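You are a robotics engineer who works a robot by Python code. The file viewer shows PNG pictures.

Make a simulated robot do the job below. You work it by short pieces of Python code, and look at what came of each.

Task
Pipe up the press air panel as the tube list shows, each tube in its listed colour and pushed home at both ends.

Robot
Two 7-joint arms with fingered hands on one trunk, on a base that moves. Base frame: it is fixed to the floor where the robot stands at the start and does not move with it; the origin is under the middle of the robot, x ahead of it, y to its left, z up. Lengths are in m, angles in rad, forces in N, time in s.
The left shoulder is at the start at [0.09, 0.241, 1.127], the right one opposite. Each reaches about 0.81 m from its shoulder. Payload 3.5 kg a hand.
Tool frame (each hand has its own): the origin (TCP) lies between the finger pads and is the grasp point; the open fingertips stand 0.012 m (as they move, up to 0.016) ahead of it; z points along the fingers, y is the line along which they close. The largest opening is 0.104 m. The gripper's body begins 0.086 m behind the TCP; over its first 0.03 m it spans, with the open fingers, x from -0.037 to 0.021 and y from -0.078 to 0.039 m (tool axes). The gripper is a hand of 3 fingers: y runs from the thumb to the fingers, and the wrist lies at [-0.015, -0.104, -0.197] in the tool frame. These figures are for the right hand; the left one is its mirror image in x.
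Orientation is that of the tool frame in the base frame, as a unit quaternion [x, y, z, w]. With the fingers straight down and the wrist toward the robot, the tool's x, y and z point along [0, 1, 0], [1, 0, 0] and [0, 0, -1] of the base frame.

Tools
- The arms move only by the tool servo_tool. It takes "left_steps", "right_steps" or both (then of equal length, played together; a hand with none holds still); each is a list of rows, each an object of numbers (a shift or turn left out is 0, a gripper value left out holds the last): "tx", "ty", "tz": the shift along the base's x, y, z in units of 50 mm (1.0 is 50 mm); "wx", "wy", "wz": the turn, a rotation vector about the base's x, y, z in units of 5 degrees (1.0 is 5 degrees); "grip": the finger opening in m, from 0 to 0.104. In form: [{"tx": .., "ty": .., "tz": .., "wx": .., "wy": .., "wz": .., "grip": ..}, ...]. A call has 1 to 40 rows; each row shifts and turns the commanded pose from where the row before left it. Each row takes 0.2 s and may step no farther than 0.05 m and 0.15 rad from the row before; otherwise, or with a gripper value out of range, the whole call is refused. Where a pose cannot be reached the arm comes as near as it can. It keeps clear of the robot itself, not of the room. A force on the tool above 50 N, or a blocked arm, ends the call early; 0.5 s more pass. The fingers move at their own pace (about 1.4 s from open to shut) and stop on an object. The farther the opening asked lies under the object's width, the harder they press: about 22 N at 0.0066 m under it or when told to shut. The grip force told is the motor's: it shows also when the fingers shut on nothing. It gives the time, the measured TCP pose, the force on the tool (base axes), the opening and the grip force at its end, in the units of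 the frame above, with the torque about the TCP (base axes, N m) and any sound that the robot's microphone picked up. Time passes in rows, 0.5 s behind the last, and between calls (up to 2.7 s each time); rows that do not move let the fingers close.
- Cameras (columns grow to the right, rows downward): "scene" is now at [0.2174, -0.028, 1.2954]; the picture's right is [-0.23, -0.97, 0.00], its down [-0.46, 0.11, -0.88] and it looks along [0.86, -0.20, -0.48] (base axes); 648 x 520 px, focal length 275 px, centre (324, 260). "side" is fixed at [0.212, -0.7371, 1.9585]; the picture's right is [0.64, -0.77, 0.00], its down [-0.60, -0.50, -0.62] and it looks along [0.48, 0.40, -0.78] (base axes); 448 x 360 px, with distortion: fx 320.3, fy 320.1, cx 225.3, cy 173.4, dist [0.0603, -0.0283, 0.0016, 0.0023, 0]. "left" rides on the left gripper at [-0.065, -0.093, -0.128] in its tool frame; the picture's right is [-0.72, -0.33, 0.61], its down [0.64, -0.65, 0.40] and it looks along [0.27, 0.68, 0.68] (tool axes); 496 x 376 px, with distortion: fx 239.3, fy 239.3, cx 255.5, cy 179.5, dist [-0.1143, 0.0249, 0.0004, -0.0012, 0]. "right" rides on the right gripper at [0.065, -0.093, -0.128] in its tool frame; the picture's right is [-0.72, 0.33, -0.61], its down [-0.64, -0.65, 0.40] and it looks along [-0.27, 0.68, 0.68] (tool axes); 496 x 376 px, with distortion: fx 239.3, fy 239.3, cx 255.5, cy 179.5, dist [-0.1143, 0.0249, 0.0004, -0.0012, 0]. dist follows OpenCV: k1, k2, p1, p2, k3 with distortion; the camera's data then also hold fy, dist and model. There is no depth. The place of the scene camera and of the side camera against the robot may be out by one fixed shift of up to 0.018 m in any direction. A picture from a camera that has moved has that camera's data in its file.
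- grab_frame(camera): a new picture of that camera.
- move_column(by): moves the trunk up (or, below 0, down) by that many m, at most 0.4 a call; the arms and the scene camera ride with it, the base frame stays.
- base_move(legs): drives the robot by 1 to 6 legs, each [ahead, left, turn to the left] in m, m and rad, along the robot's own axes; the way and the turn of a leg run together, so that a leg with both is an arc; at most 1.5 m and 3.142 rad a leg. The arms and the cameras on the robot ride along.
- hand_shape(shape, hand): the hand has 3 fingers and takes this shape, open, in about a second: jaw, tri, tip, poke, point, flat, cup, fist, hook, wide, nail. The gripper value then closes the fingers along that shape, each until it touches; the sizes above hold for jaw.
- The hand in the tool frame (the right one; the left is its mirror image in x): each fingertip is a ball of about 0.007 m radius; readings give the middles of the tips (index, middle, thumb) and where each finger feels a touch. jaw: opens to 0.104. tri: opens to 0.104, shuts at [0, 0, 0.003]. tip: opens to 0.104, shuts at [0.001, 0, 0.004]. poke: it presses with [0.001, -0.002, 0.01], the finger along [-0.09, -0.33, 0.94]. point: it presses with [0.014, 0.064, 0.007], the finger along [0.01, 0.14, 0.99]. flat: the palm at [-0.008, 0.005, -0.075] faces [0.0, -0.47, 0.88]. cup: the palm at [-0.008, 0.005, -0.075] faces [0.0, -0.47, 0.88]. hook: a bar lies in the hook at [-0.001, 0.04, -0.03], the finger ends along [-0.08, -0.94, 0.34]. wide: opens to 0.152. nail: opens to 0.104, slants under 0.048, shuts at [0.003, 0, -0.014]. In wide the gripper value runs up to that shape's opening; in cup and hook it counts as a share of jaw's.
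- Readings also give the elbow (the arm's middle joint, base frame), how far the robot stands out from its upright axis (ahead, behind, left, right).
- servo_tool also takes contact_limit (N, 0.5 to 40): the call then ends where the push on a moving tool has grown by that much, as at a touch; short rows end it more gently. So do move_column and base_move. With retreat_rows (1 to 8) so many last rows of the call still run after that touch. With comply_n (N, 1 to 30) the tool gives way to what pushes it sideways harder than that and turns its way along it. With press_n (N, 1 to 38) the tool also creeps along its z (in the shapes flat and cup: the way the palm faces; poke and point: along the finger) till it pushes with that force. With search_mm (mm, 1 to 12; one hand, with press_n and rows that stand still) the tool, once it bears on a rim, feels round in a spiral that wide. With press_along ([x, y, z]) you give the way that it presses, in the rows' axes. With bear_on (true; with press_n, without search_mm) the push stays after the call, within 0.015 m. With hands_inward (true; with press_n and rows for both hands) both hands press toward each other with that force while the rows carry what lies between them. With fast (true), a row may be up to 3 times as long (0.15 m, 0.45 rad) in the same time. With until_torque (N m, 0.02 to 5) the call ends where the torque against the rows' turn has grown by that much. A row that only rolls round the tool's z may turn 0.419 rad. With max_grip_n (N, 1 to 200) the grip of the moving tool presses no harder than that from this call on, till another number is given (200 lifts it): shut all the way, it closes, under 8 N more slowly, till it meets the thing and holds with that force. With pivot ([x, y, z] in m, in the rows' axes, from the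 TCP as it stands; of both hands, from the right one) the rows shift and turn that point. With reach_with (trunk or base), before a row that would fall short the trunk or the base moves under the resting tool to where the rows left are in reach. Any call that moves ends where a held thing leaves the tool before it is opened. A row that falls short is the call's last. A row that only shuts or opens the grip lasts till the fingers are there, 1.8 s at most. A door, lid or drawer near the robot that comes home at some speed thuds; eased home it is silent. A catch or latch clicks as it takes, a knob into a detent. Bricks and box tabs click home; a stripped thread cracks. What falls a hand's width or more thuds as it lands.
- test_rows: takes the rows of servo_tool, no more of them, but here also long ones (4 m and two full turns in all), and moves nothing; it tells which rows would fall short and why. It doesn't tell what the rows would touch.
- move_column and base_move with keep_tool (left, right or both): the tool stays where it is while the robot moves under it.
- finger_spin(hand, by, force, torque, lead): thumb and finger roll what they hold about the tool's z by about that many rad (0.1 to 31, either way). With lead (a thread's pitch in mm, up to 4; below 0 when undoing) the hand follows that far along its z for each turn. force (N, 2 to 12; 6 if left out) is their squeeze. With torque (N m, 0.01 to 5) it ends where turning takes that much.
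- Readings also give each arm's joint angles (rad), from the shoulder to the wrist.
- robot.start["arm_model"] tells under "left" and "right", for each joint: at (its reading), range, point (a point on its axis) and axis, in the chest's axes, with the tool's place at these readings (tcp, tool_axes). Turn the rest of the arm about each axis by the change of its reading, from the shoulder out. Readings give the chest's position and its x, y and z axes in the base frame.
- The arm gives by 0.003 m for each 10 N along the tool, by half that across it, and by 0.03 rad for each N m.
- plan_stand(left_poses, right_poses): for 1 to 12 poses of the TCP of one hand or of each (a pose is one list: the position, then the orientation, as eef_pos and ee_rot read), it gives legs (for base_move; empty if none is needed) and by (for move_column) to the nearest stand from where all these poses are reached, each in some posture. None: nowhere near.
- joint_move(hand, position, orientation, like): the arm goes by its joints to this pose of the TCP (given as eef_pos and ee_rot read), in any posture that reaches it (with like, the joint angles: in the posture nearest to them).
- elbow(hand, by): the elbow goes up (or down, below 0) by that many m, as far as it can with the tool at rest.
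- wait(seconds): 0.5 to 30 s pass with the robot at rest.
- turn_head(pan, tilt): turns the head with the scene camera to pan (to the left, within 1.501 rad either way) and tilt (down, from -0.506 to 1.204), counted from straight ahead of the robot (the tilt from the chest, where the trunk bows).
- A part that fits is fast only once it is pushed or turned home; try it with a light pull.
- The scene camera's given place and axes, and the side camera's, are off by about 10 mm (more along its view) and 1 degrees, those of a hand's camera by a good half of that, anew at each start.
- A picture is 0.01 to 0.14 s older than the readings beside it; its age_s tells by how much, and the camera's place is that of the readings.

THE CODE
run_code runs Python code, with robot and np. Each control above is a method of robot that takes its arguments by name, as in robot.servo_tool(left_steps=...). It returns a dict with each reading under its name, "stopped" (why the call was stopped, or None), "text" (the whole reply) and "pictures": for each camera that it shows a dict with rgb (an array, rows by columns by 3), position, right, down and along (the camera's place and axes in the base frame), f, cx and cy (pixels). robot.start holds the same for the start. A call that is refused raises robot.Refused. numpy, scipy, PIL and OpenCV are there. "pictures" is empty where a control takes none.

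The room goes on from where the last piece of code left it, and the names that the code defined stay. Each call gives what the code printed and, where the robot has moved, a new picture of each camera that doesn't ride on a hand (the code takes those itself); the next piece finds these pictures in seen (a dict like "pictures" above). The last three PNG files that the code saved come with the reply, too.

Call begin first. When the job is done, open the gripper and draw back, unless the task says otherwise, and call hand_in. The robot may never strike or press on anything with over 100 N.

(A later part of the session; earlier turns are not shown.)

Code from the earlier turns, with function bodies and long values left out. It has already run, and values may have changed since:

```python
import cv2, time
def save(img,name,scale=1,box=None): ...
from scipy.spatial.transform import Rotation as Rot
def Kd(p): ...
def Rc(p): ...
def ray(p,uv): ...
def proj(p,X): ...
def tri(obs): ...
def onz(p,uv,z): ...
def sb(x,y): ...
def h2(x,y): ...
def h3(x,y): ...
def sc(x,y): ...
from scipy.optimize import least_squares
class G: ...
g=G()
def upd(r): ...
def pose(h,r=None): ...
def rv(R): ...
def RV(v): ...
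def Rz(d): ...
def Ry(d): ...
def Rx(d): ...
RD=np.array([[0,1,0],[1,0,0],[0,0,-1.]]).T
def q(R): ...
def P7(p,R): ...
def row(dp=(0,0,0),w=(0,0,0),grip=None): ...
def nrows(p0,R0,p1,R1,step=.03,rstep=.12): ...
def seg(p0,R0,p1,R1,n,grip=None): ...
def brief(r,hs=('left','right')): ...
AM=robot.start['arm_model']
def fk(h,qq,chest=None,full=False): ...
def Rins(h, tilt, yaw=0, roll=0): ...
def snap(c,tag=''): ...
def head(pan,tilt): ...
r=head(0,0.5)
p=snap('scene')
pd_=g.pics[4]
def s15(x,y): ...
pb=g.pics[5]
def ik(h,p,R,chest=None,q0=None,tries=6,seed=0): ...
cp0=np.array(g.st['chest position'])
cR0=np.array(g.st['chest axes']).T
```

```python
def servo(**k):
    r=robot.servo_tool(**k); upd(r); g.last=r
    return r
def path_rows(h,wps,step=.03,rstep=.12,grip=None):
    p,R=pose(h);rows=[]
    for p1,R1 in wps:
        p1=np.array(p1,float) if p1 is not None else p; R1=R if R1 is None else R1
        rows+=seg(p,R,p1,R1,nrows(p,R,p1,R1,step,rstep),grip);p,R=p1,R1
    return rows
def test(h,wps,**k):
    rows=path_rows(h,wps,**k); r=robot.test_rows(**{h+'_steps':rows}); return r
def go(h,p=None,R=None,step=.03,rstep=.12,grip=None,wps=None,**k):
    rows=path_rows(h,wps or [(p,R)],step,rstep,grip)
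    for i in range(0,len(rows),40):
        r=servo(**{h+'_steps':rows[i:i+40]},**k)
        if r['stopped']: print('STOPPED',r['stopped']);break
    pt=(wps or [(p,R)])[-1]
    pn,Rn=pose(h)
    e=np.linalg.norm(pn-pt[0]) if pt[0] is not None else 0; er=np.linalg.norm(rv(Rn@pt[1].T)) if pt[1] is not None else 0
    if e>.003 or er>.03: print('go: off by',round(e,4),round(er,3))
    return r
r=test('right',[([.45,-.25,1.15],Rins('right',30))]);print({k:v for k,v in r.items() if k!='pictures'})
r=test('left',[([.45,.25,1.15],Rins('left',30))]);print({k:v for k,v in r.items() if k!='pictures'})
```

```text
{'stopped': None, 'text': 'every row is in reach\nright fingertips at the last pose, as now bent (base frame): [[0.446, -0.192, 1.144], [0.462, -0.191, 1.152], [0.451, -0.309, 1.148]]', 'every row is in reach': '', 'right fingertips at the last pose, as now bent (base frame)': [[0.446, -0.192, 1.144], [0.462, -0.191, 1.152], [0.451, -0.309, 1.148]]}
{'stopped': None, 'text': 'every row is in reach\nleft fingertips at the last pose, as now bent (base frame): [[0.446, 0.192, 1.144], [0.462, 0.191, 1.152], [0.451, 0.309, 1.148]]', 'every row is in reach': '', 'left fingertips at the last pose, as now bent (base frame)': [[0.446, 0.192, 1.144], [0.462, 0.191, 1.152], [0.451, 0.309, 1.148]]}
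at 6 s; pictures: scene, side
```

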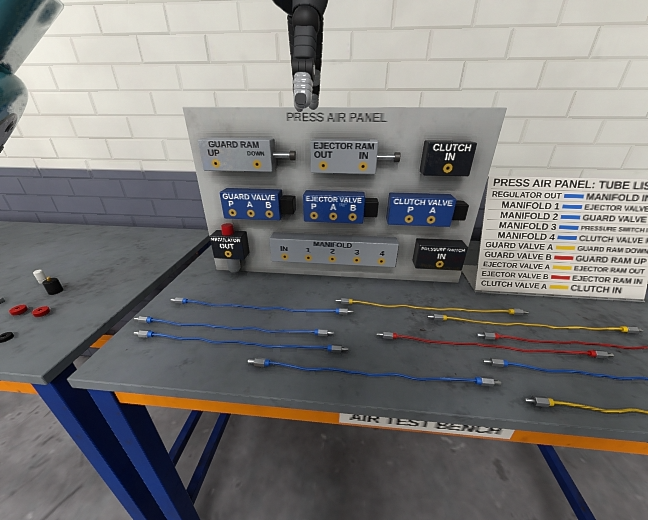

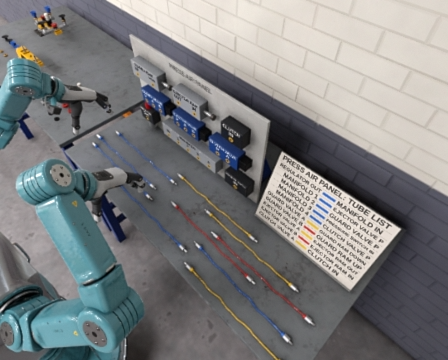

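```python
r=go('right',[.48,-.22,1.15],Rins('right',30));brief(r);
r=go('left',[.48,.22,1.15],Rins('left',30));brief(r);print(r['left_elbow'],r['right_elbow'],r['chest position'],r['stands out'])
p=snap('left','cal');save(p['rgb'],'a.png',2);p=snap('right','cal');save(p['rgb'],'b.png',2)
```

```text
left p [0.5337, 0.0279, 1.3021] F [0.8, 0.2, -0.1] M [-0.02, -0.01, -0.02] w 0.1035 gf 0.0 q [2.307, -0.003, -0.944, 0.972, 1.094, -2.009, 0.834]
right p [0.4804, -0.2186, 1.1499] F [0.3, -0.7, -0.5] M [0.0, -0.02, -0.01] w 0.1035 gf 0.2 q [2.014, 1.122, -1.166, 1.948, 1.974, -1.292, -0.801]
left p [0.4793, 0.2182, 1.1493] F [0.1, -0.3, 0.7] M [-0.04, -0.02, -0.03] w 0.1035 gf 0.0 q [1.693, 1.019, -0.749, 1.958, 1.836, -1.47, -0.728]
right p [0.4799, -0.2187, 1.1503] F [-0.6, 0.3, -0.1] M [-0.02, -0.02, -0.01] w 0.1035 gf 0.1 q [2.012, 1.122, -1.168, 1.95, 1.97, -1.29, -0.798]
[0.2635, 0.4868, 1.1382] [0.2366, -0.5021, 1.1794] [0.0698, 0.0002, 1.1338] [0.502, 0.24, 0.564, 0.572]
at 12 s; pictures: scene, side, a.png, b.png
```

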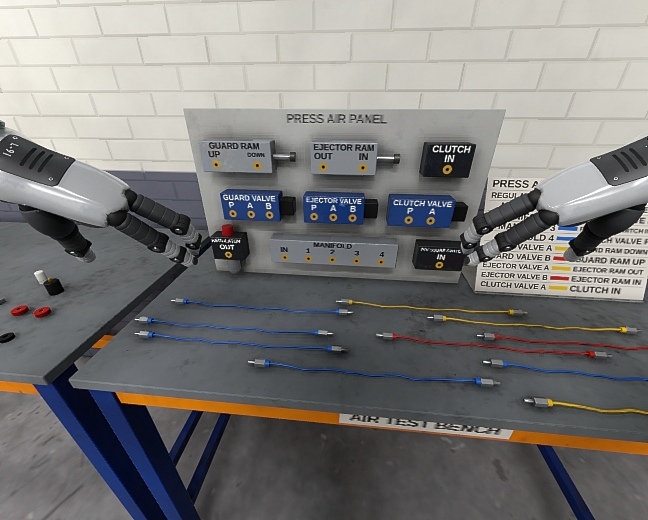

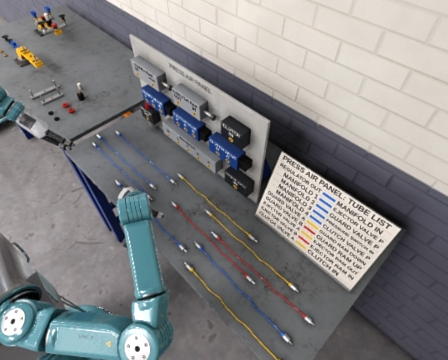

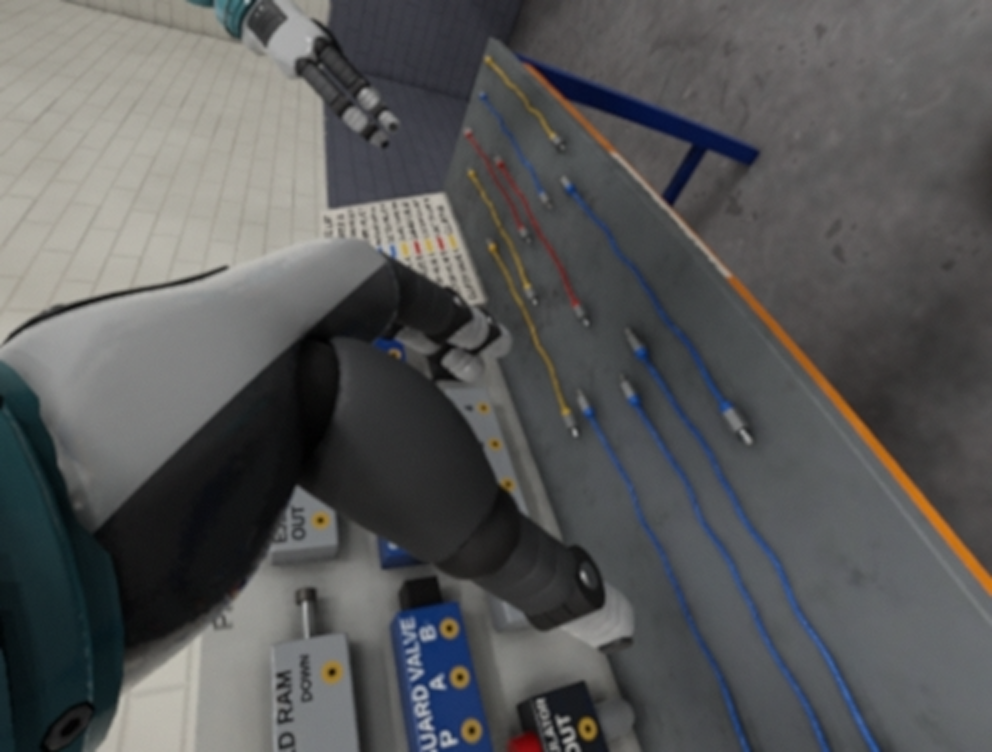

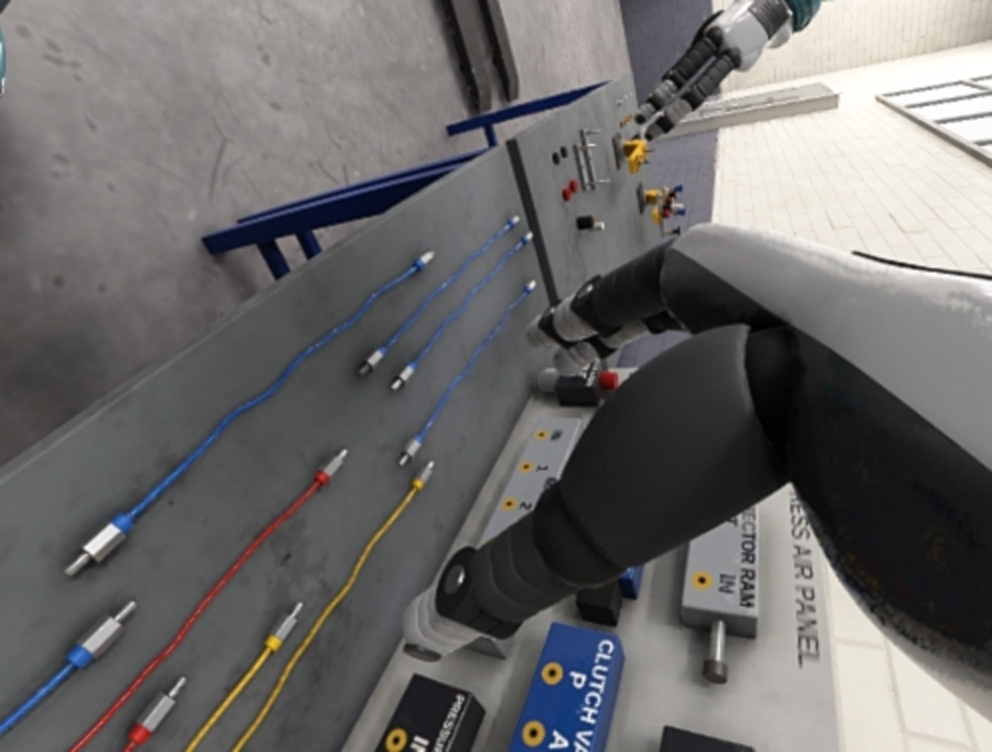

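```python
print(onz(pd_,(324,333),0),onz(pd_,(324,333),.85))
r=upd(robot.move_column(by=.1));brief(r);print(r['chest position'],r['chest axes'],r['stands out'],r['trunk travel left (down, up)'])
Rl=Rz(45)@Rins('right',0)
print(Rl@np.array([-.27,.68,.68]))
print(test('right',[([.42,-.3,1.15],Rl)])['text'])
```

```text
[ 0.3071 -0.0001  0.    ] [ 0.2111 -0.      0.85  ]
left p [0.4817, 0.2197, 1.2494] F [0.2, 0.9, 0.0] M [-0.01, 0.02, -0.02] w 0.1035 gf 0.1 q [1.475, 0.827, -0.532, 1.836, 1.681, -1.649, -0.764]
right p [0.4812, -0.2199, 1.2492] F [-0.3, 0.3, 0.9] M [0.0, 0.02, 0.03] w 0.1035 gf 0.1 q [1.539, 0.887, -0.641, 1.827, 1.738, -1.576, -0.782]
[0.039, -0.0001, 1.2303] [[0.9939, 0.0, -0.1099], [0.0, 1.0, 0.0], [0.1099, 0.0, 0.9939]] [0.503, 0.24, 0.53, 0.541] [-0.325, 0.429]
[-0.2899  0.6718 -0.68  ]
every row is in reach
right fingertips at the last pose, as now bent (base frame): [[0.373, -0.264, 1.147], [0.384, -0.251, 1.146], [0.46, -0.342, 1.149]]
at 14 s; pictures: scene, side
```

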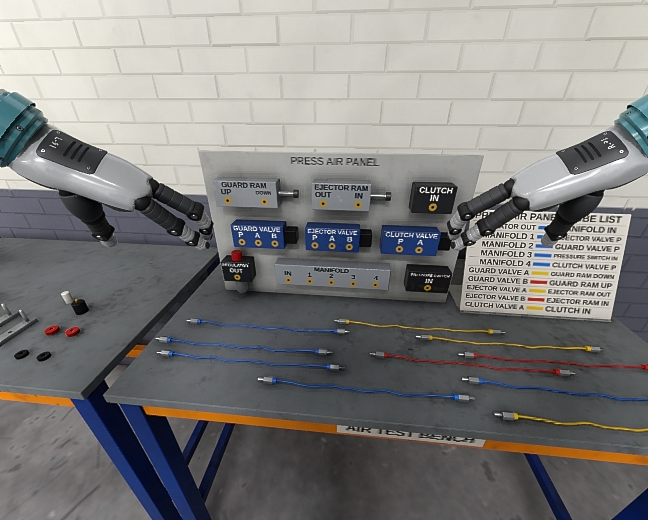

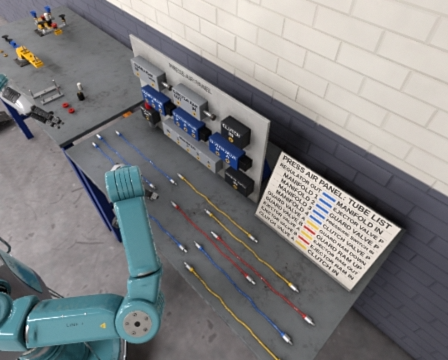

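```python
snap('scene','cal')
r=go('right',[.42,-.3,1.15],Rl);brief(r,['right'])
p=snap('right','body');save(p['rgb'],'a.png',2)
im=p['rgb'].copy()
for x in(.1,.15,.2,.25):
  for z in(.2,.6,.85):
    u=proj(p,[x,0,z]);cv2.circle(im,tuple(int(v) for v in u),2,(255,0,0),-1)
save(im,'a.png',2)
```

```text
right p [0.4191, -0.3005, 1.1504] F [-0.3, -0.8, 0.7] M [0.01, 0.03, -0.03] w 0.1035 gf 0.0 q [1.731, 0.923, -1.258, 1.428, 2.251, -2.019, -1.571]
at 16 s; pictures: scene, side, a.png
```

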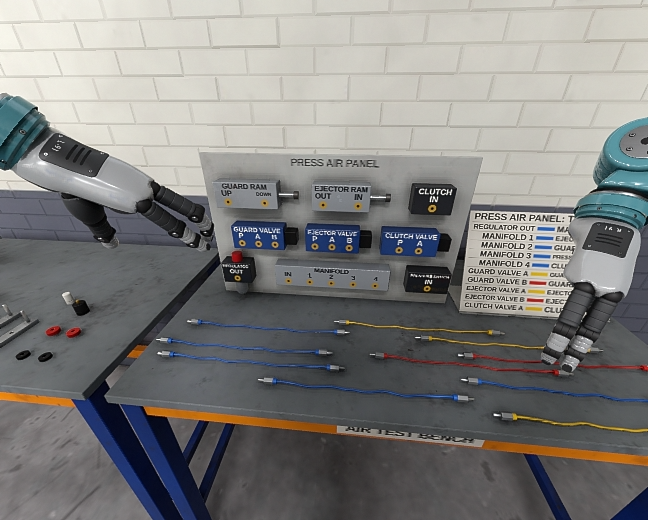

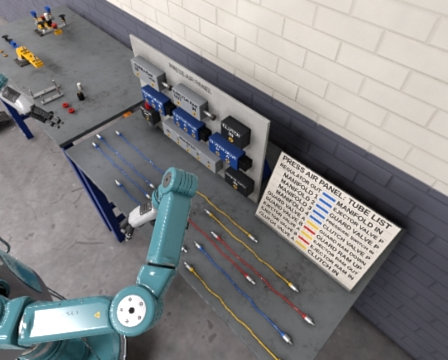

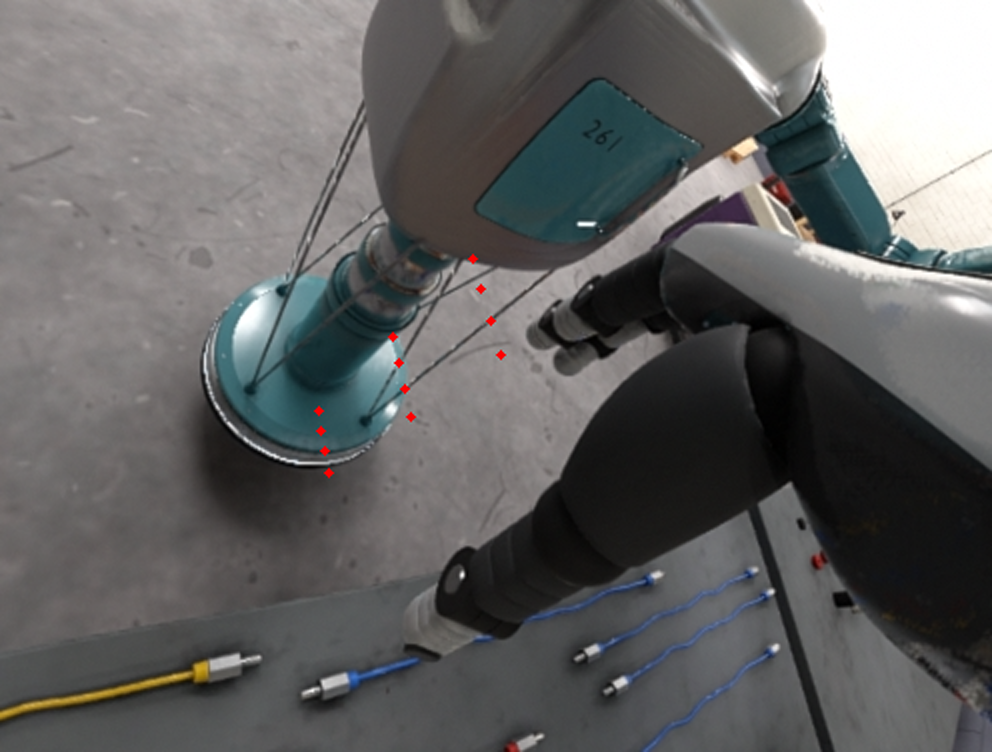

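```python
r=go('right',[.45,-.22,1.2],Rins('right',30));r=go('left',[.45,.22,1.2],Rins('left',30))
r=upd(robot.base_move(legs=[[.2,0,-.1]],contact_limit=15));print(r['text'])
head(0,.6);snap('scene','cal')
p=snap('left','cal');save(p['rgb'],'a.png',2);p=snap('right','cal');save(p['rgb'],'b.png',2)
```

```text
go: off by 0.0032 0.006
time: 23.5
left_eef_pos: [0.6694, 0.1638, 1.1985]
left_ee_rot: [0.966, -0.048, 0.255, 0.01]
left_ft_force: [0.7, -0.3, 0.0]
left_moment: [-0.01, -0.01, -0.01]
left_gripper_width: 0.1035
left_grip_force: 0.0
left_shape: jaw
left_fingertips: [[-0.0057, 0.0585, 0.0027], [0.0114, 0.0591, 0.004], [0.0005, -0.0593, 0.0014]]
left_joint angles: [1.25, 0.939, -0.466, 2.059, 1.672, -1.546, -0.728]
left_elbow: [0.4846, 0.4429, 1.1795]
right_eef_pos: [0.627, -0.2732, 1.1995]
right_ee_rot: [0.049, 0.965, -0.018, 0.258]
right_ft_force: [1.3, 1.4, 0.1]
right_moment: [0.0, -0.01, -0.03]
right_gripper_width: 0.1035
right_grip_force: 0.1
right_shape: jaw
right_fingertips: [[0.006, 0.0582, 0.0035], [-0.0108, 0.0592, 0.0033], [0.0001, -0.0594, 0.0015]]
right_joint angles: [1.763, 1.183, -1.152, 2.061, 1.878, -1.19, -0.801]
right_elbow: [0.3432, -0.5383, 1.2604]
trunk travel left (down, up): [-0.331, 0.423]
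robot x, y, heading: [0.1968, -0.0138, -0.099]
stands out: [0.472, 0.24, 0.554, 0.581]
chest position: [0.2372, -0.0137, 1.237]
chest axes: [[0.9896, -0.0988, -0.1041], [0.0994, 0.9951, 0.0], [0.1036, -0.0104, 0.9946]]
head pan, tilt: [0.002, 0.499]
at 25 s; pictures: scene, side, a.png, b.png
```

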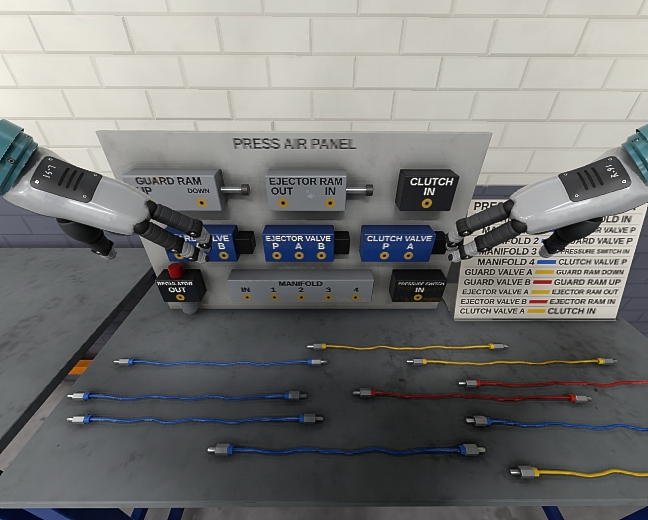

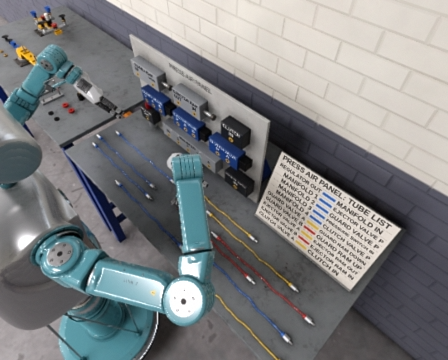

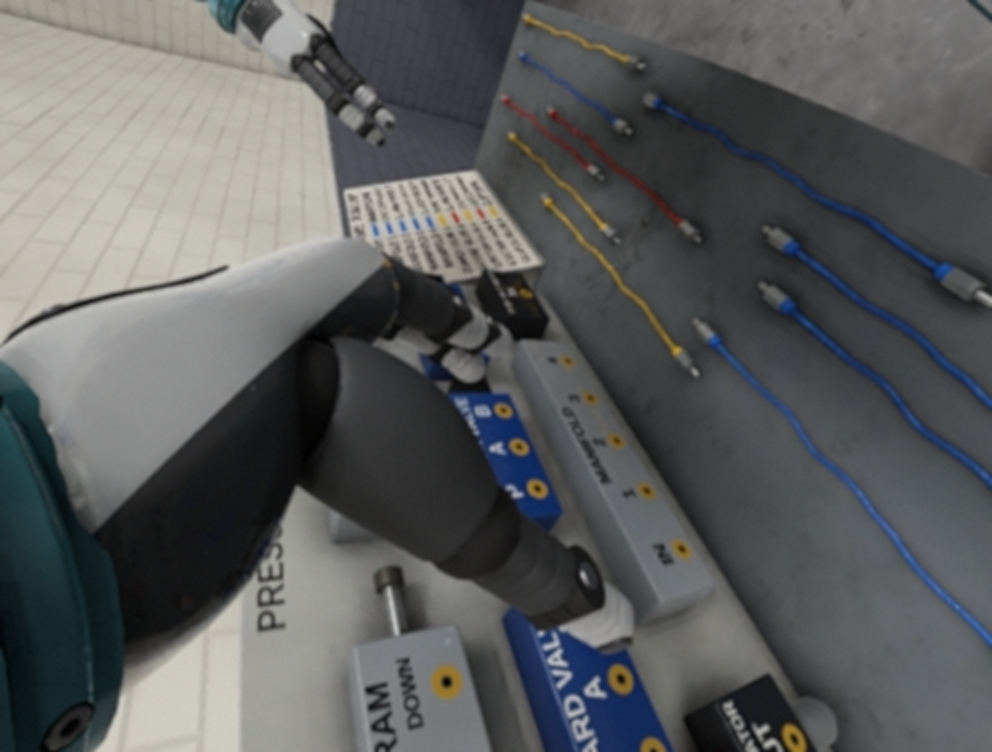

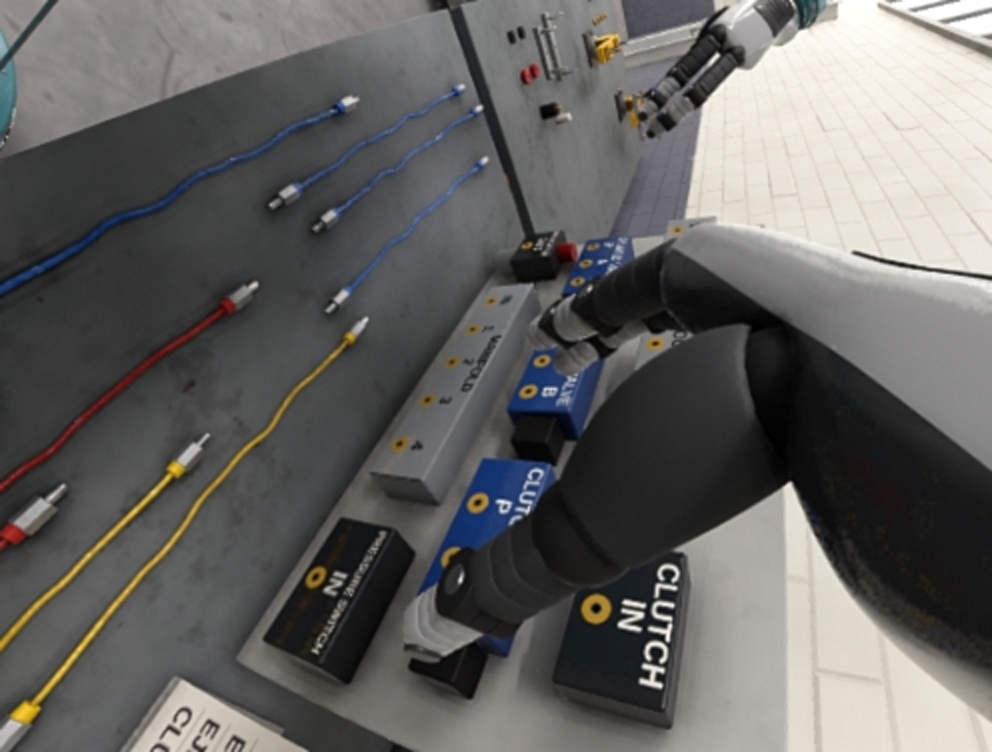

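```python
r=go('left',[.58,.33,1.2],Rins('left',30,-6));brief(r,['left'])
calR=[([.66,-.22,1.15],45,-30,0),([.68,-.1,1.2],60,-40,0),([.70,-.05,1.1],50,-20,10),([.70,.05,1.08],45,0,-10),([.68,.03,1.2],35,-20,0),
([.70,-.12,1.05],60,-45,-10),([.70,-.25,1.05],40,-10,0),([.66,-.3,1.2],65,-20,15),([.62,-.15,1.12],20,-50,0),([.64,-.1,1.25],40,-60,0)]
ims=[]
for p_,t,y,ro in calR:
    R_=Rins('right',t,y,ro);tx=test('right',[(p_,R_)])['text']
    if not tx.startswith('every'): print(p_,tx[:200]);continue
    r=go('right',p_,R_);p=snap('right','cal');ims.append(p['rgb']);print(r['right_eef_pos'],r['right_elbow'],r['chest position'])
def mosaic(ims,n=3):
    h,w=ims[0].shape[:2];ims=ims+[np.zeros_like(ims[0])]*((-len(ims))%n)
    return np.vstack([np.hstack(ims[i:i+n]) for i in range(0,len(ims),n)])
save(mosaic(ims),'a.png')
```

```text
left p [0.5804, 0.3292, 1.2001] F [1.2, 0.6, 0.7] M [-0.01, -0.01, -0.01] w 0.1035 gf 0.1 q [0.387, 1.183, 0.616, 2.079, 2.021, -1.785, -1.058]
go: off by 0.0031 0.003
[0.6576, -0.2199, 1.148] [0.4071, -0.5064, 1.2479] [0.2389, -0.0149, 1.2283]
[0.6802, -0.0994, 1.2007] [0.5126, -0.3573, 1.2942] [0.2384, -0.0144, 1.2315]
[0.7013, -0.0523, 1.1014] [0.5002, -0.4018, 1.2086] [0.2396, -0.0142, 1.2304]
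[0.6978, 0.0498, 1.0798] [0.5345, -0.3015, 1.2544] [0.2395, -0.014, 1.2307]
[0.681, 0.0312, 1.1988] [0.52, -0.3092, 1.3133] [0.2391, -0.0149, 1.2271]
go: off by 0.0036 0.01
[0.6994, -0.12, 1.0535] [0.5238, -0.3279, 1.2621] [0.2399, -0.0128, 1.23]
[0.7011, -0.2505, 1.049] [0.3737, -0.5187, 1.2794] [0.2366, -0.0135, 1.2403]
[0.6599, -0.2989, 1.1995] [0.2601, -0.5571, 1.2475] [0.2379, -0.0149, 1.2343]
[0.6205, -0.1506, 1.1189] [0.4465, -0.4516, 1.3241] [0.2381, -0.015, 1.2339]
[0.6394, -0.1003, 1.2513] [0.4595, -0.3301, 1.4208] [0.2381, -0.0139, 1.2293]
at 42 s; pictures: scene, side, a.png
```

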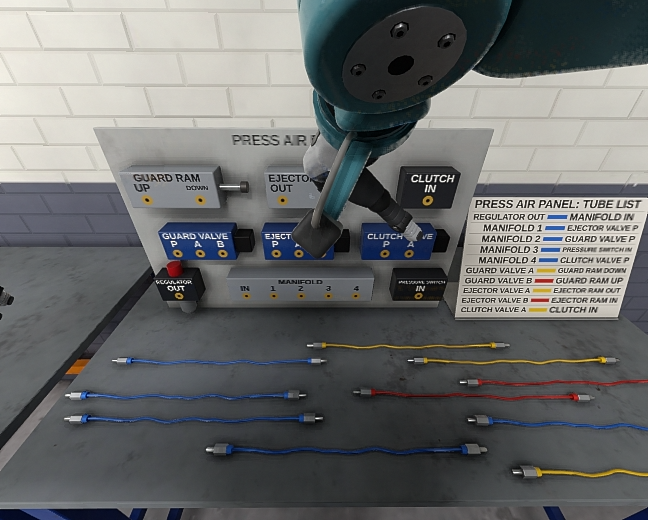

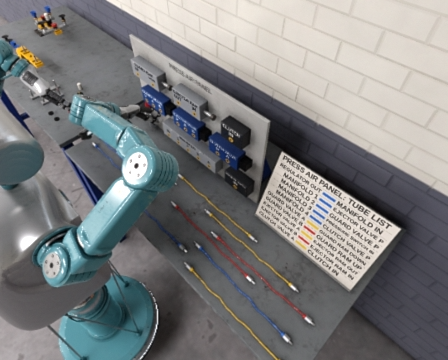

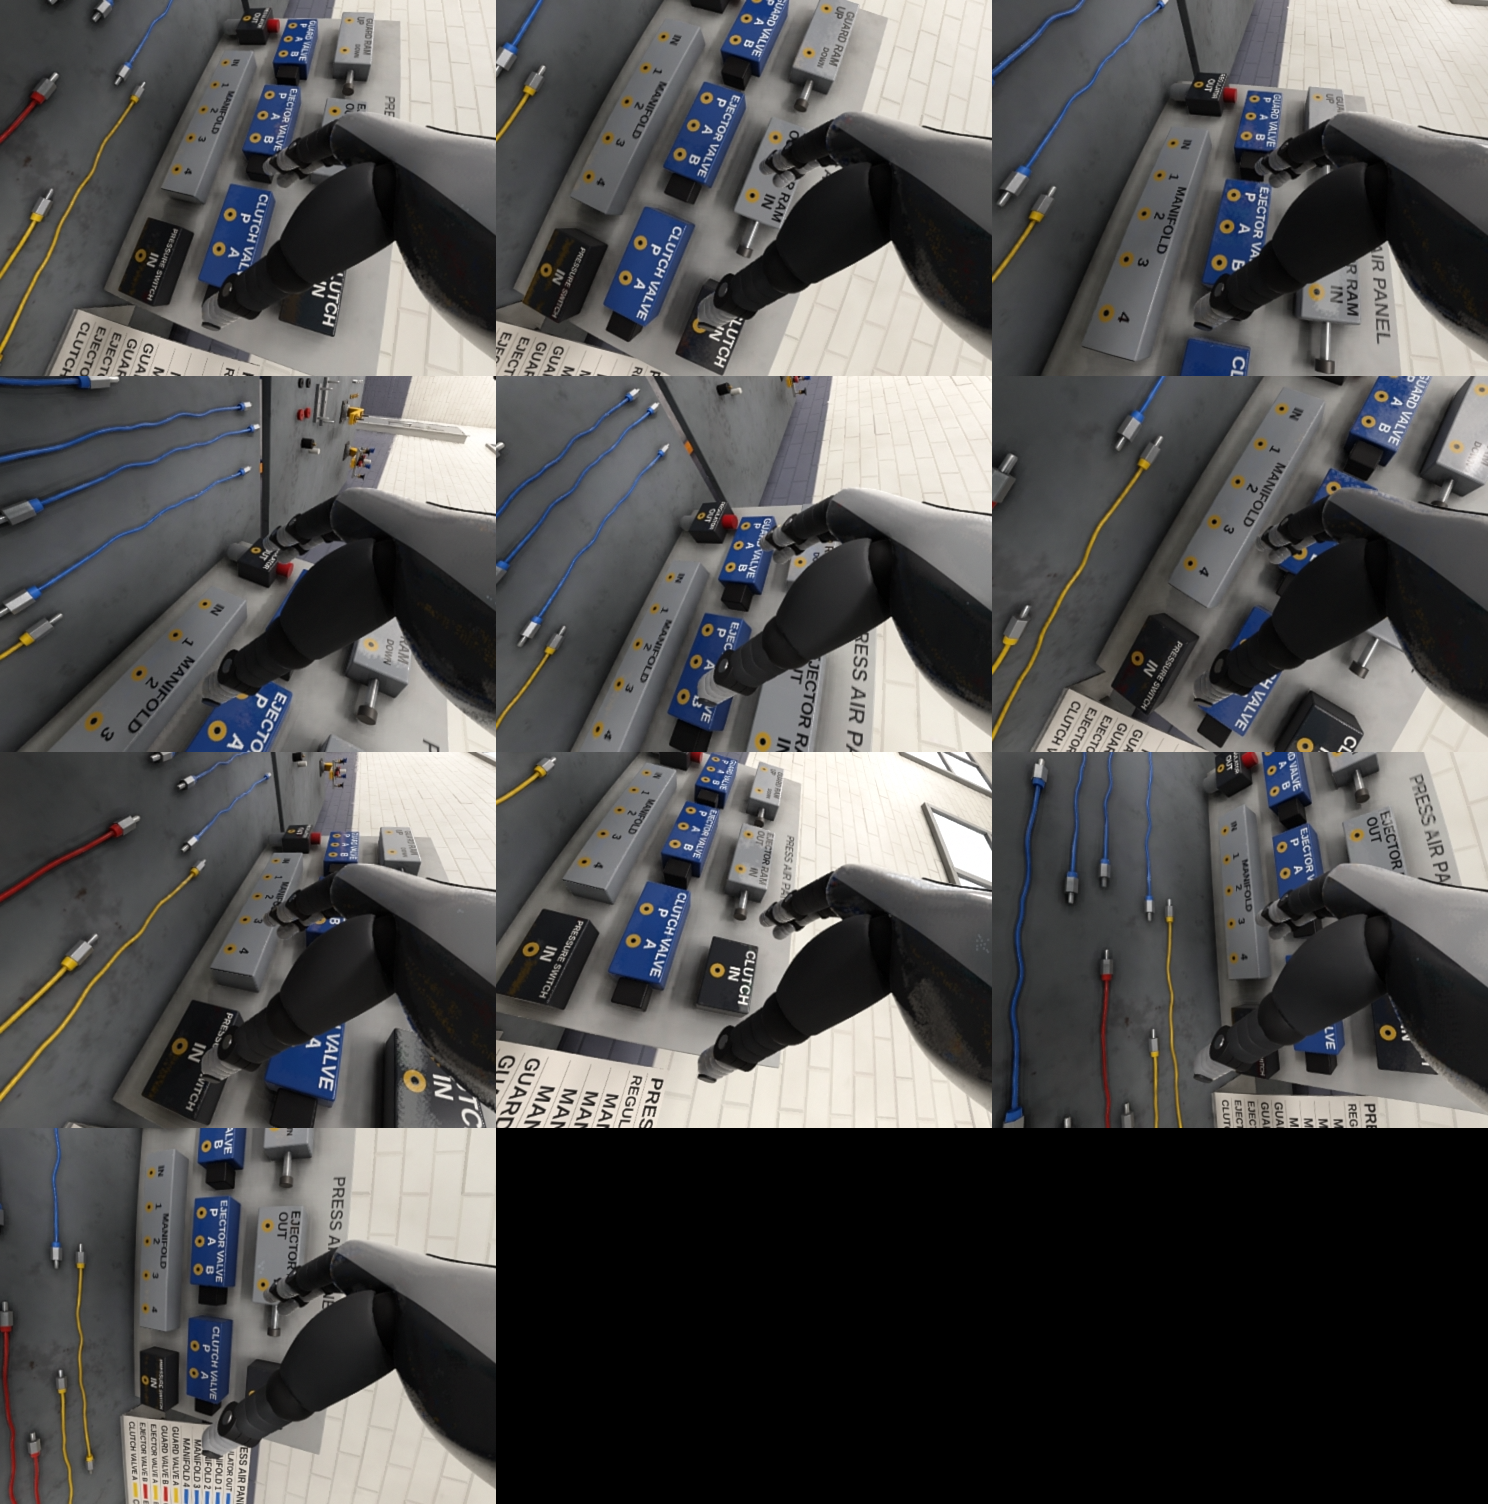

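```python
r=go('right',[.55,-.38,1.2],Rins('right',30,-6));brief(r,['right'])
snap('scene','cal')
calL=[([.69,.2,1.15],45,20,0),([.70,.1,1.2],60,30,0),([.71,.03,1.1],50,10,-10),([.70,-.08,1.08],45,-10,10),([.68,-.05,1.2],35,10,0),
([.72,.12,1.05],60,35,10),([.73,.23,1.05],40,0,0),([.70,.28,1.2],65,10,-15),([.66,.15,1.12],20,40,0),([.68,.1,1.25],40,45,0)]
ims=[]
for p_,t,y,ro in calL:
    R_=Rins('left',t,y,ro);tx=test('left',[(p_,R_)])['text']
    if not tx.startswith('every'): print(p_,tx[:200]);continue
    r=go('left',p_,R_);p=snap('left','cal');ims.append(p['rgb']);print(r['left_eef_pos'],r['left_elbow'],r['chest position'])
save(mosaic(ims),'a.png')
r=go('left',[.58,.33,1.2],Rins('left',30,-6))
for pa,ti in[(0,.3),(.3,.5),(-.3,.6),(0,.9),(0,.6)]:
    head(pa,ti);snap('scene','cal')
snap('side','cal');
```

```text
right p [0.5493, -0.3802, 1.2001] F [-0.5, 1.0, -0.5] M [0.0, -0.01, 0.02] w 0.1036 gf 0.0 q [2.072, 1.602, -1.424, 2.087, 2.168, -1.288, -1.164]
[0.6892, 0.1983, 1.1492] [0.4401, 0.4663, 1.1452] [0.238, -0.0138, 1.2346]
[0.6994, 0.1011, 1.2002] [0.5504, 0.3402, 1.16] [0.2381, -0.0134, 1.2346]
[0.7115, 0.0309, 1.0998] [0.5021, 0.3733, 1.0855] [0.2381, -0.014, 1.2346]
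[0.6991, -0.0796, 1.0802] [0.5619, 0.2707, 1.1275] [0.2381, -0.0134, 1.2346]
[0.6802, -0.0502, 1.2018] [0.5815, 0.2458, 1.1875] [0.2381, -0.0138, 1.2346]
[0.7195, 0.12, 1.0503] [0.523, 0.365, 1.1148] [0.2381, -0.0138, 1.2346]
[0.7299, 0.231, 1.0481] [0.3935, 0.5036, 1.1979] [0.2381, -0.0138, 1.2346]
[0.6992, 0.278, 1.2] [0.273, 0.5216, 1.2665] [0.2386, -0.0138, 1.2302]
[0.6608, 0.1501, 1.1208] [0.4835, 0.4472, 1.2177] [0.2393, -0.0133, 1.2307]
[0.6783, 0.0983, 1.2506] [0.5373, 0.3576, 1.3225] [0.2377, -0.0155, 1.2301]
go: off by 0.003 0.006
at 70 s; pictures: scene, side, a.png
```

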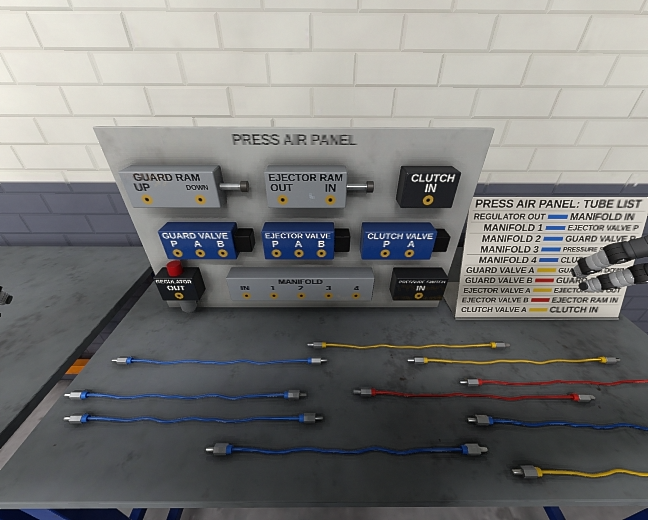

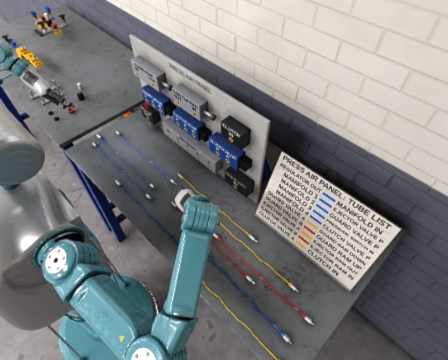

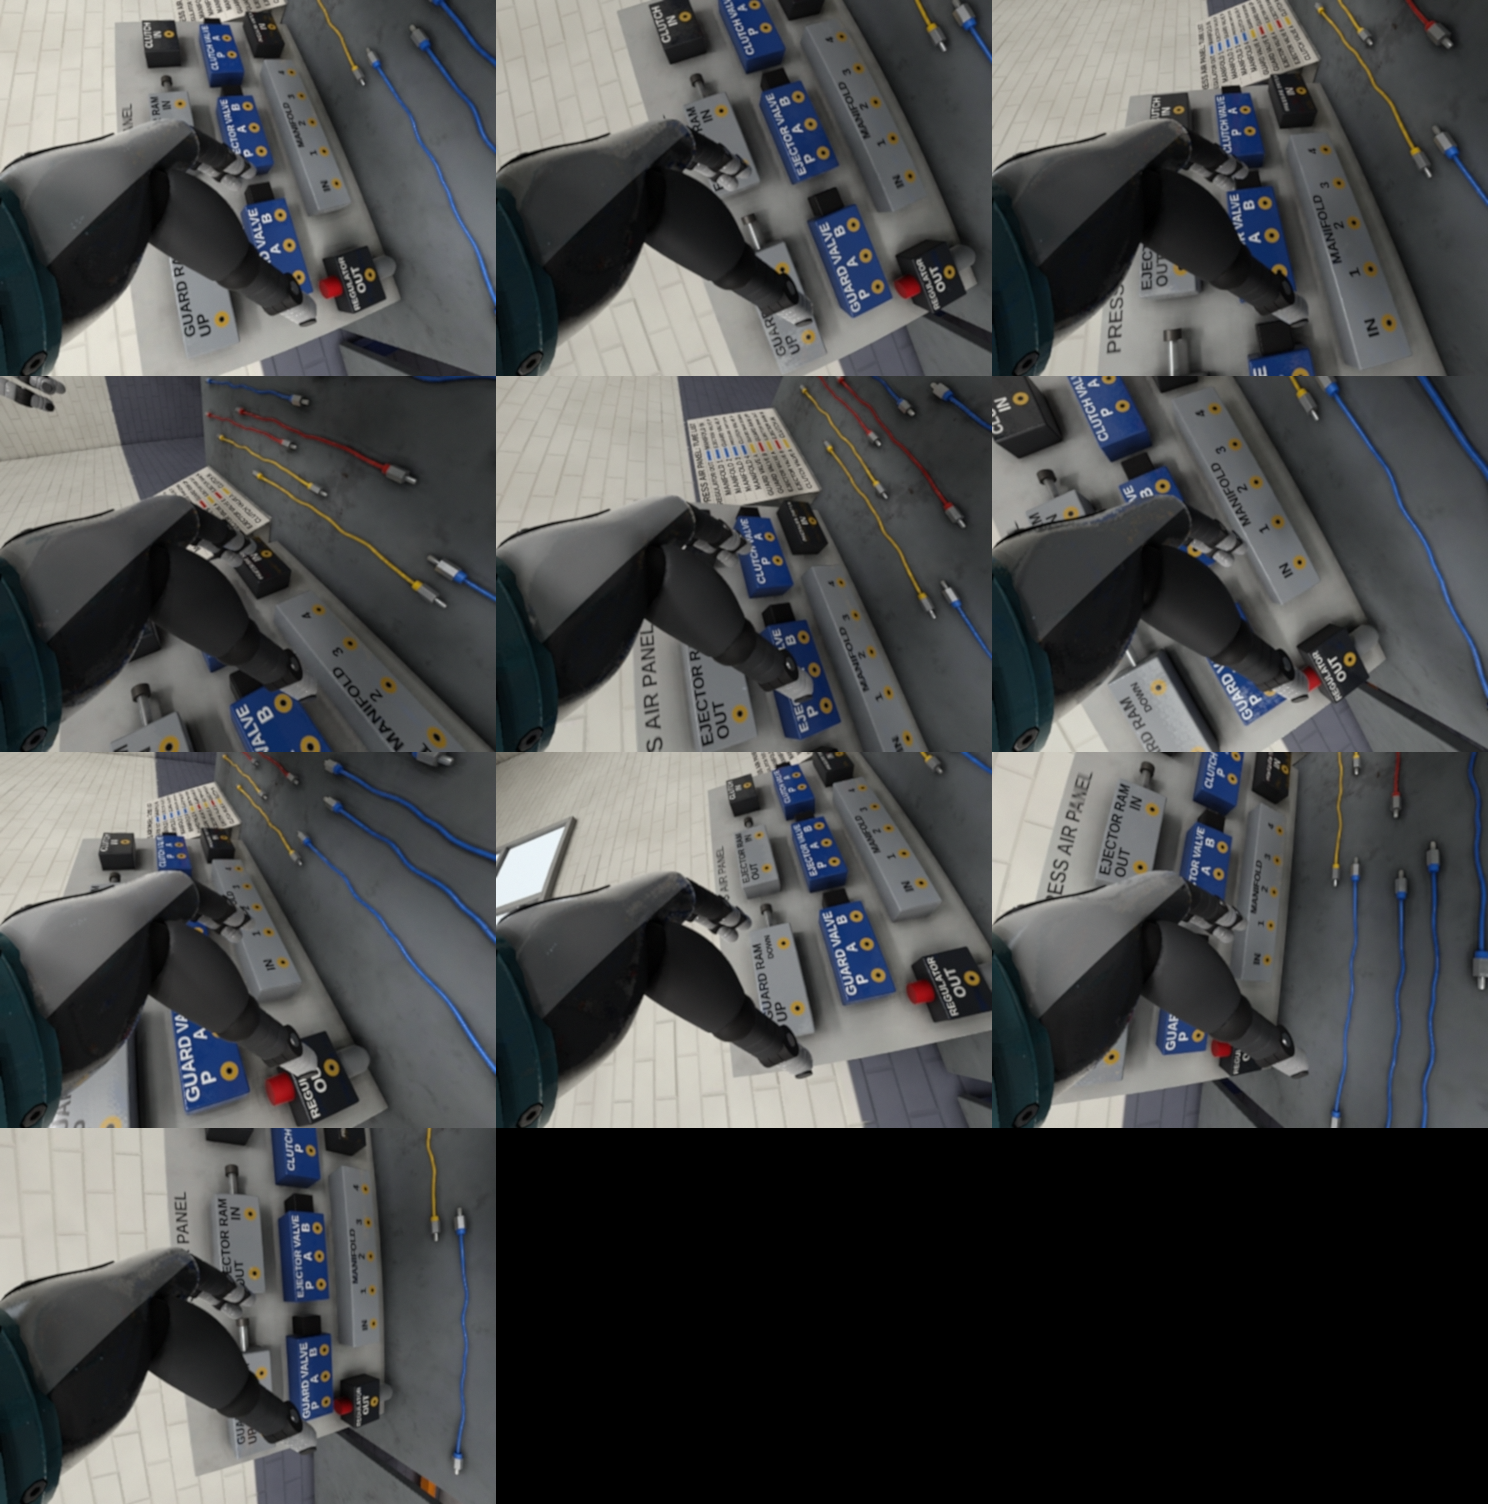

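```python
from scipy import ndimage as ndi
def rings(img,dbg=False):
    U=4; im=cv2.resize(img,None,fx=U,fy=U,interpolation=cv2.INTER_CUBIC).astype(np.float32)
    R_,G_,B_=im[...,0],im[...,1],im[...,2]
    Y=np.minimum(R_,G_*1.35)-B_
    m=(Y>38)&(Y>0.3*R_)
    lab,n=ndi.label(m);out=[]
    for i,sl in enumerate(ndi.find_objects(lab)):
        h=sl[0].stop-sl[0].start;w=sl[1].stop-sl[1].start
        if min(h,w)<3.5*U or max(h,w)>45*U: continue
        if sl[0].start<2 or sl[1].start<2 or sl[0].stop>im.shape[0]-2 or sl[1].stop>im.shape[1]-2: continue
        mm=(lab[sl]==i+1)
        pts=np.argwhere(mm)[:,::-1].astype(np.int32);hull=cv2.convexHull(pts);f=np.zeros(mm.shape,np.uint8);cv2.fillConvexPoly(f,hull,1)
        ff=ndi.binary_fill_holes(mm)
        if ff.sum()<.9*f.sum(): continue
        yy,xx=np.nonzero(ff);c=np.array([xx.mean(),yy.mean()]);C=np.cov(xx,yy);ev=np.linalg.eigvalsh(C)
        if abs(ff.sum()/(4*np.pi*np.sqrt(ev.prod()))-1)>.025 or ev[0]/ev[1]<.15: continue
        Yg,Xg=np.mgrid[:h,:w];d=np.stack([Xg-c[0],Yg-c[1]],-1);rr=np.sqrt(np.einsum('ijk,kl,ijl->ij',d,np.linalg.inv(C),d))/2
        br=(R_[sl]+G_[sl])/2;ringv=np.median(br[(rr>.5)&(rr<.75)]);wv=np.clip(ringv*.85-br,0,None)*(rr<.55)
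        if wv.max()<.12*ringv: continue
        cd=np.array([(wv*Xg).sum(),(wv*Yg).sum()])/wv.sum()
        if np.linalg.norm(cd-c)>max(.7*U,.15*2*np.sqrt(ev[1])): continue
        o=np.array([sl[1].start,sl[0].start])
        out.append(((o+cd+.5)/U-.5,(o+c+.5)/U-.5,2*np.sqrt(ev[1])/U))
    return out
ports={'GUP':[.848,.237,1.198],'GDN':[.841,.144,1.196],'EOUT':[.83,0,1.194],'EIN':[.825,-.085,1.193],'CIN':[.814,-.262,1.19],
'GP':[.848,.21,1.085],'GA':[.845,.166,1.085],'GB':[.842,.121,1.084],'EP':[.835,.0235,1.083],'EA':[.832,-.022,1.082],'EB':[.827,-.067,1.082],'CP':[.819,-.198,1.077],'CA':[.815,-.248,1.076],
'REG':[.845,.2426,.975],'MIN':[.834,.097,.974],'M1':[.83,.037,.972],'M2':[.828,-.023,.97],'M3':[.824,-.083,.968],'M4':[.821,-.145,.966],'PS':[.812,-.29,.961]}
ports={k:np.array(v) for k,v in ports.items()};PN=list(ports)
CAL={c:np.zeros(6) for c in('scene','left','right','side')}
def cor(p,x=None):
    x=CAL[p['cam']] if x is None else x
    o=dict(p);R=Rc(p);u,_,vt=np.linalg.svd(R);R=u@vt;o['position']=np.array(p['position'])+R@x[:3];R=R@RV(x[3:6]);o['right'],o['down'],o['along']=R.T
    return o
for p in g.pics:
    if 'rings' not in p:p['rings']=rings(p['rgb'])
def assoc(p,tol):
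    if not p['rings']:return []
    c=cor(p);X=np.array([ports[k] for k in PN]);uv=proj(c,X);cc=(X-c['position'])@Rc(c);z=cc[:,2];ok=(z>.03)&(np.hypot(cc[:,0],cc[:,1])/np.maximum(z,1e-3)<1.6)
    out=[]
    for d,_,rad in p['rings']:
        e=np.linalg.norm(uv-d,axis=1)*z/p['f'];e[~ok]=9;j=e.argmin()
        if e[j]<tol: out.append((j,d,rad*z[j]/p['f']))
    return out
def BA(pics,tol=.02,verbose=True):
    obs=[(p,assoc(p,tol)) for p in pics];obs=[o for o in obs if len(o[1])>0]
    cams=list(CAL)
    def f(x,sep=False):
        X=x[:60].reshape(20,3);res=[]
        for p,a in obs:
            i=cams.index(p['cam']);c=cor(p,x[60+6*i:66+6*i])
            res.append((proj(c,X[[j for j,_,_ in a]]).reshape(-1,2)-np.array([d for _,d,_ in a])).ravel())
        if sep:return res
        return np.r_[np.concatenate(res),x[60:]*10]
    x0=np.r_[np.array([ports[k] for k in PN]).ravel(),np.concatenate([CAL[c] for c in cams])]
    s=least_squares(f,x0,loss='soft_l1',f_scale=.4,x_scale=.01)
    for j,k in enumerate(PN):ports[k]=s.x[3*j:3*j+3]
    for i,c in enumerate(cams):CAL[c]=s.x[60+6*i:66+6*i]
    if verbose:
        for (p,a),r in zip(obs,f(s.x,True)):
            r=r.reshape(-1,2);print(p['i'],p['cam'],len(a),'mean',r.mean(0).round(2),'sd',r.std(0).round(2),'rad',np.median([z for _,_,z in a]).round(4))
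    return s
s=BA(g.pics,.02,False);s=BA(g.pics,.008)
print(CAL)
for k in PN:print(k,ports[k])
```

```text
0 scene 20 mean [0.1  0.01] sd [0.23 0.1 ] rad 0.0101
1 left 11 mean [-0.05 -0.31] sd [0.09 0.13] rad 0.009
2 right 13 mean [0.19 0.11] sd [0.05 0.08] rad 0.0102
5 scene 13 mean [0.45 0.03] sd [0.22 0.23] rad 0.0124
6 scene 18 mean [-0.33 -0.28] sd [0.4  0.13] rad 0.0114
7 scene 19 mean [ 0.11 -0.02] sd [0.08 0.09] rad 0.0102
8 left 7 mean [0.47 0.33] sd [0.09 0.11] rad 0.0094
9 right 6 mean [ 0.21 -0.02] sd [0.13 0.09] rad 0.0094
10 scene 20 mean [ 0.14 -0.07] sd [0.09 0.07] rad 0.0097
12 scene 17 mean [-0.01 -0.01] sd [0.04 0.05] rad 0.0098
13 left 9 mean [-0.46  0.28] sd [0.08 0.13] rad 0.0093
14 right 12 mean [ 0.47 -0.12] sd [0.17 0.17] rad 0.009
15 right 17 mean [ 0.44 -0.24] sd [0.15 0.35] rad 0.0093
16 right 17 mean [-0.02  0.  ] sd [0.07 0.1 ] rad 0.0093
17 right 13 mean [-0.19 -0.07] sd [0.1  0.09] rad 0.0098
18 right 7 mean [-0.02 -0.11] sd [0.1  0.08] rad 0.01
19 right 13 mean [-0.    0.07] sd [0.08 0.13] rad 0.0097
20 right 9 mean [0.63 0.79] sd [0.19 0.21] rad 0.0096
21 right 7 mean [-0.3  -0.13] sd [0.15 0.17] rad 0.0097
22 right 18 mean [-0.47 -0.11] sd [0.23 0.19] rad 0.0093
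23 right 12 mean [-0.32 -0.15] sd [0.11 0.08] rad 0.0099
24 right 14 mean [-0.06  0.52] sd [0.07 0.16] rad 0.0095
25 scene 20 mean [ 0.06 -0.02] sd [0.05 0.07] rad 0.0098
26 left 16 mean [ 1.01 -0.27] sd [0.18 0.14] rad 0.0092
27 left 16 mean [-0.97  1.1 ] sd [0.15 0.23] rad 0.0091
28 left 11 mean [ 0.55 -0.15] sd [0.15 0.34] rad 0.0095
29 left 6 mean [0.1  0.43] sd [0.08 0.09] rad 0.0098
30 left 12 mean [-0.42 -0.05] sd [0.1  0.19] rad 0.0097
31 left 11 mean [-0.35 -0.  ] sd [0.18 0.08] rad 0.0095
32 left 6 mean [0.33 0.4 ] sd [0.11 0.28] rad 0.0094
33 left 17 mean [ 0.17 -0.07] sd [0.19 0.25] rad 0.0093
34 left 12 mean [ 0.29 -0.51] sd [0.09 0.17] rad 0.0096
35 left 16 mean [-0.18 -0.07] sd [0.1  0.06] rad 0.0093
36 scene 20 mean [-0.48  0.54] sd [0.25 0.06] rad 0.0098
37 scene 20 mean [-0.42 -0.17] sd [0.26 0.1 ] rad 0.01
38 scene 19 mean [0.04 0.34] sd [0.21 0.09] rad 0.0105
39 scene 20 mean [ 0.32 -0.26] sd [0.24 0.11] rad 0.0102
40 scene 20 mean [0. 0.] sd [0.05 0.08] rad 0.0098
{'scene': array([-0.0089,  0.0112, -0.0134,  0.0012,  0.0084, -0.0016]), 'left': array([-0.0056, -0.    ,  0.0001, -0.0023,  0.0057, -0.0077]), 'right': array([-0.0014,  0.0025,  0.0069, -0.0051, -0.0001, -0.009 ]), 'side': array([0., 0., 0., 0., 0., 0.])}
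GUP [0.883  0.2617 1.1825]
GDN [0.8727 0.162  1.1826]
EOUT [0.8571 0.0079 1.1829]
EIN [ 0.8478 -0.0816  1.183 ]
CIN [ 0.8288 -0.2658  1.1835]
GP [0.8823 0.2403 1.0613]
GA [0.8758 0.1919 1.0624]
GB [0.8709 0.1441 1.0626]
EP [0.8588 0.0307 1.063 ]
EA [ 0.8542 -0.0171  1.063 ]
EB [ 0.8493 -0.0649  1.0629]
CP [ 0.8355 -0.2002  1.063 ]
CA [ 0.8296 -0.2518  1.0636]
REG [0.8837 0.2714 0.9425]
MIN [0.8673 0.1122 0.9429]
M1 [0.8607 0.0475 0.9428]
M2 [ 0.8538 -0.0172  0.9431]
M3 [ 0.8472 -0.0818  0.9432]
M4 [ 0.8406 -0.1465  0.9432]
PS [ 0.8253 -0.2959  0.9434]
at 70 s; pictures: none, as the robot has not moved
```

```python
X=np.array([ports[k] for k in PN]);A=np.c_[np.ones(20),X[:,1],X[:,2]-1.063];co=np.linalg.lstsq(A,X[:,0],rcond=None)[0];print(co,np.degrees(np.arctan(co[1])),(X[:,0]-A@co).round(4))
YAW=-np.degrees(np.arctan(co[1]));NN=Rz(YAW)@[1,0,0];LL=Rz(YAW)@[0,1,0];ZZ=np.array([0,0,1.])
def Rgr(h,tilt,ang): # plug points along heading ang (deg)
    return Rins(h,tilt,ang)
views=[]
for p_,t,a in [([.74,-.03,.97],10,-96),([.70,.0,.95],25,-96),([.73,-.08,.95],20,-60),([.75,-.1,.96],20,-20)]:
    r=go('right',p_,Rgr('right',t,a));p=snap('right','plug');views.append(p);print(r['right_elbow'],r['right_joint angles'])
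save(mosaic([v['rgb'] for v in views],2),'a.png',1.6)
```

```text
[0.856  0.1037 0.0019] 5.918427594211098 [-0.0003 -0.0003  0.      0.      0.0002  0.0014 -0.0001 -0.0001 -0.0004 -0.      0.      0.0003 -0.0003 -0.0002 -0.0002 -0.     -0.0002 -0.0001  0.
  0.0002]
[0.5343, -0.2616, 1.2069] [1.616, 0.007, -1.705, 1.401, 0.866, -1.491, 1.429]
[0.5211, -0.1874, 1.1727] [1.473, -0.234, -1.665, 1.225, 0.7, -1.775, 1.304]
[0.514, -0.3456, 1.1682] [1.478, 0.307, -1.625, 1.71, 0.656, -1.278, 0.81]
[0.4972, -0.4022, 1.1945] [1.562, 0.496, -1.67, 1.609, 1.23, -0.73, -0.195]
at 78 s; pictures: scene, side, a.png
```

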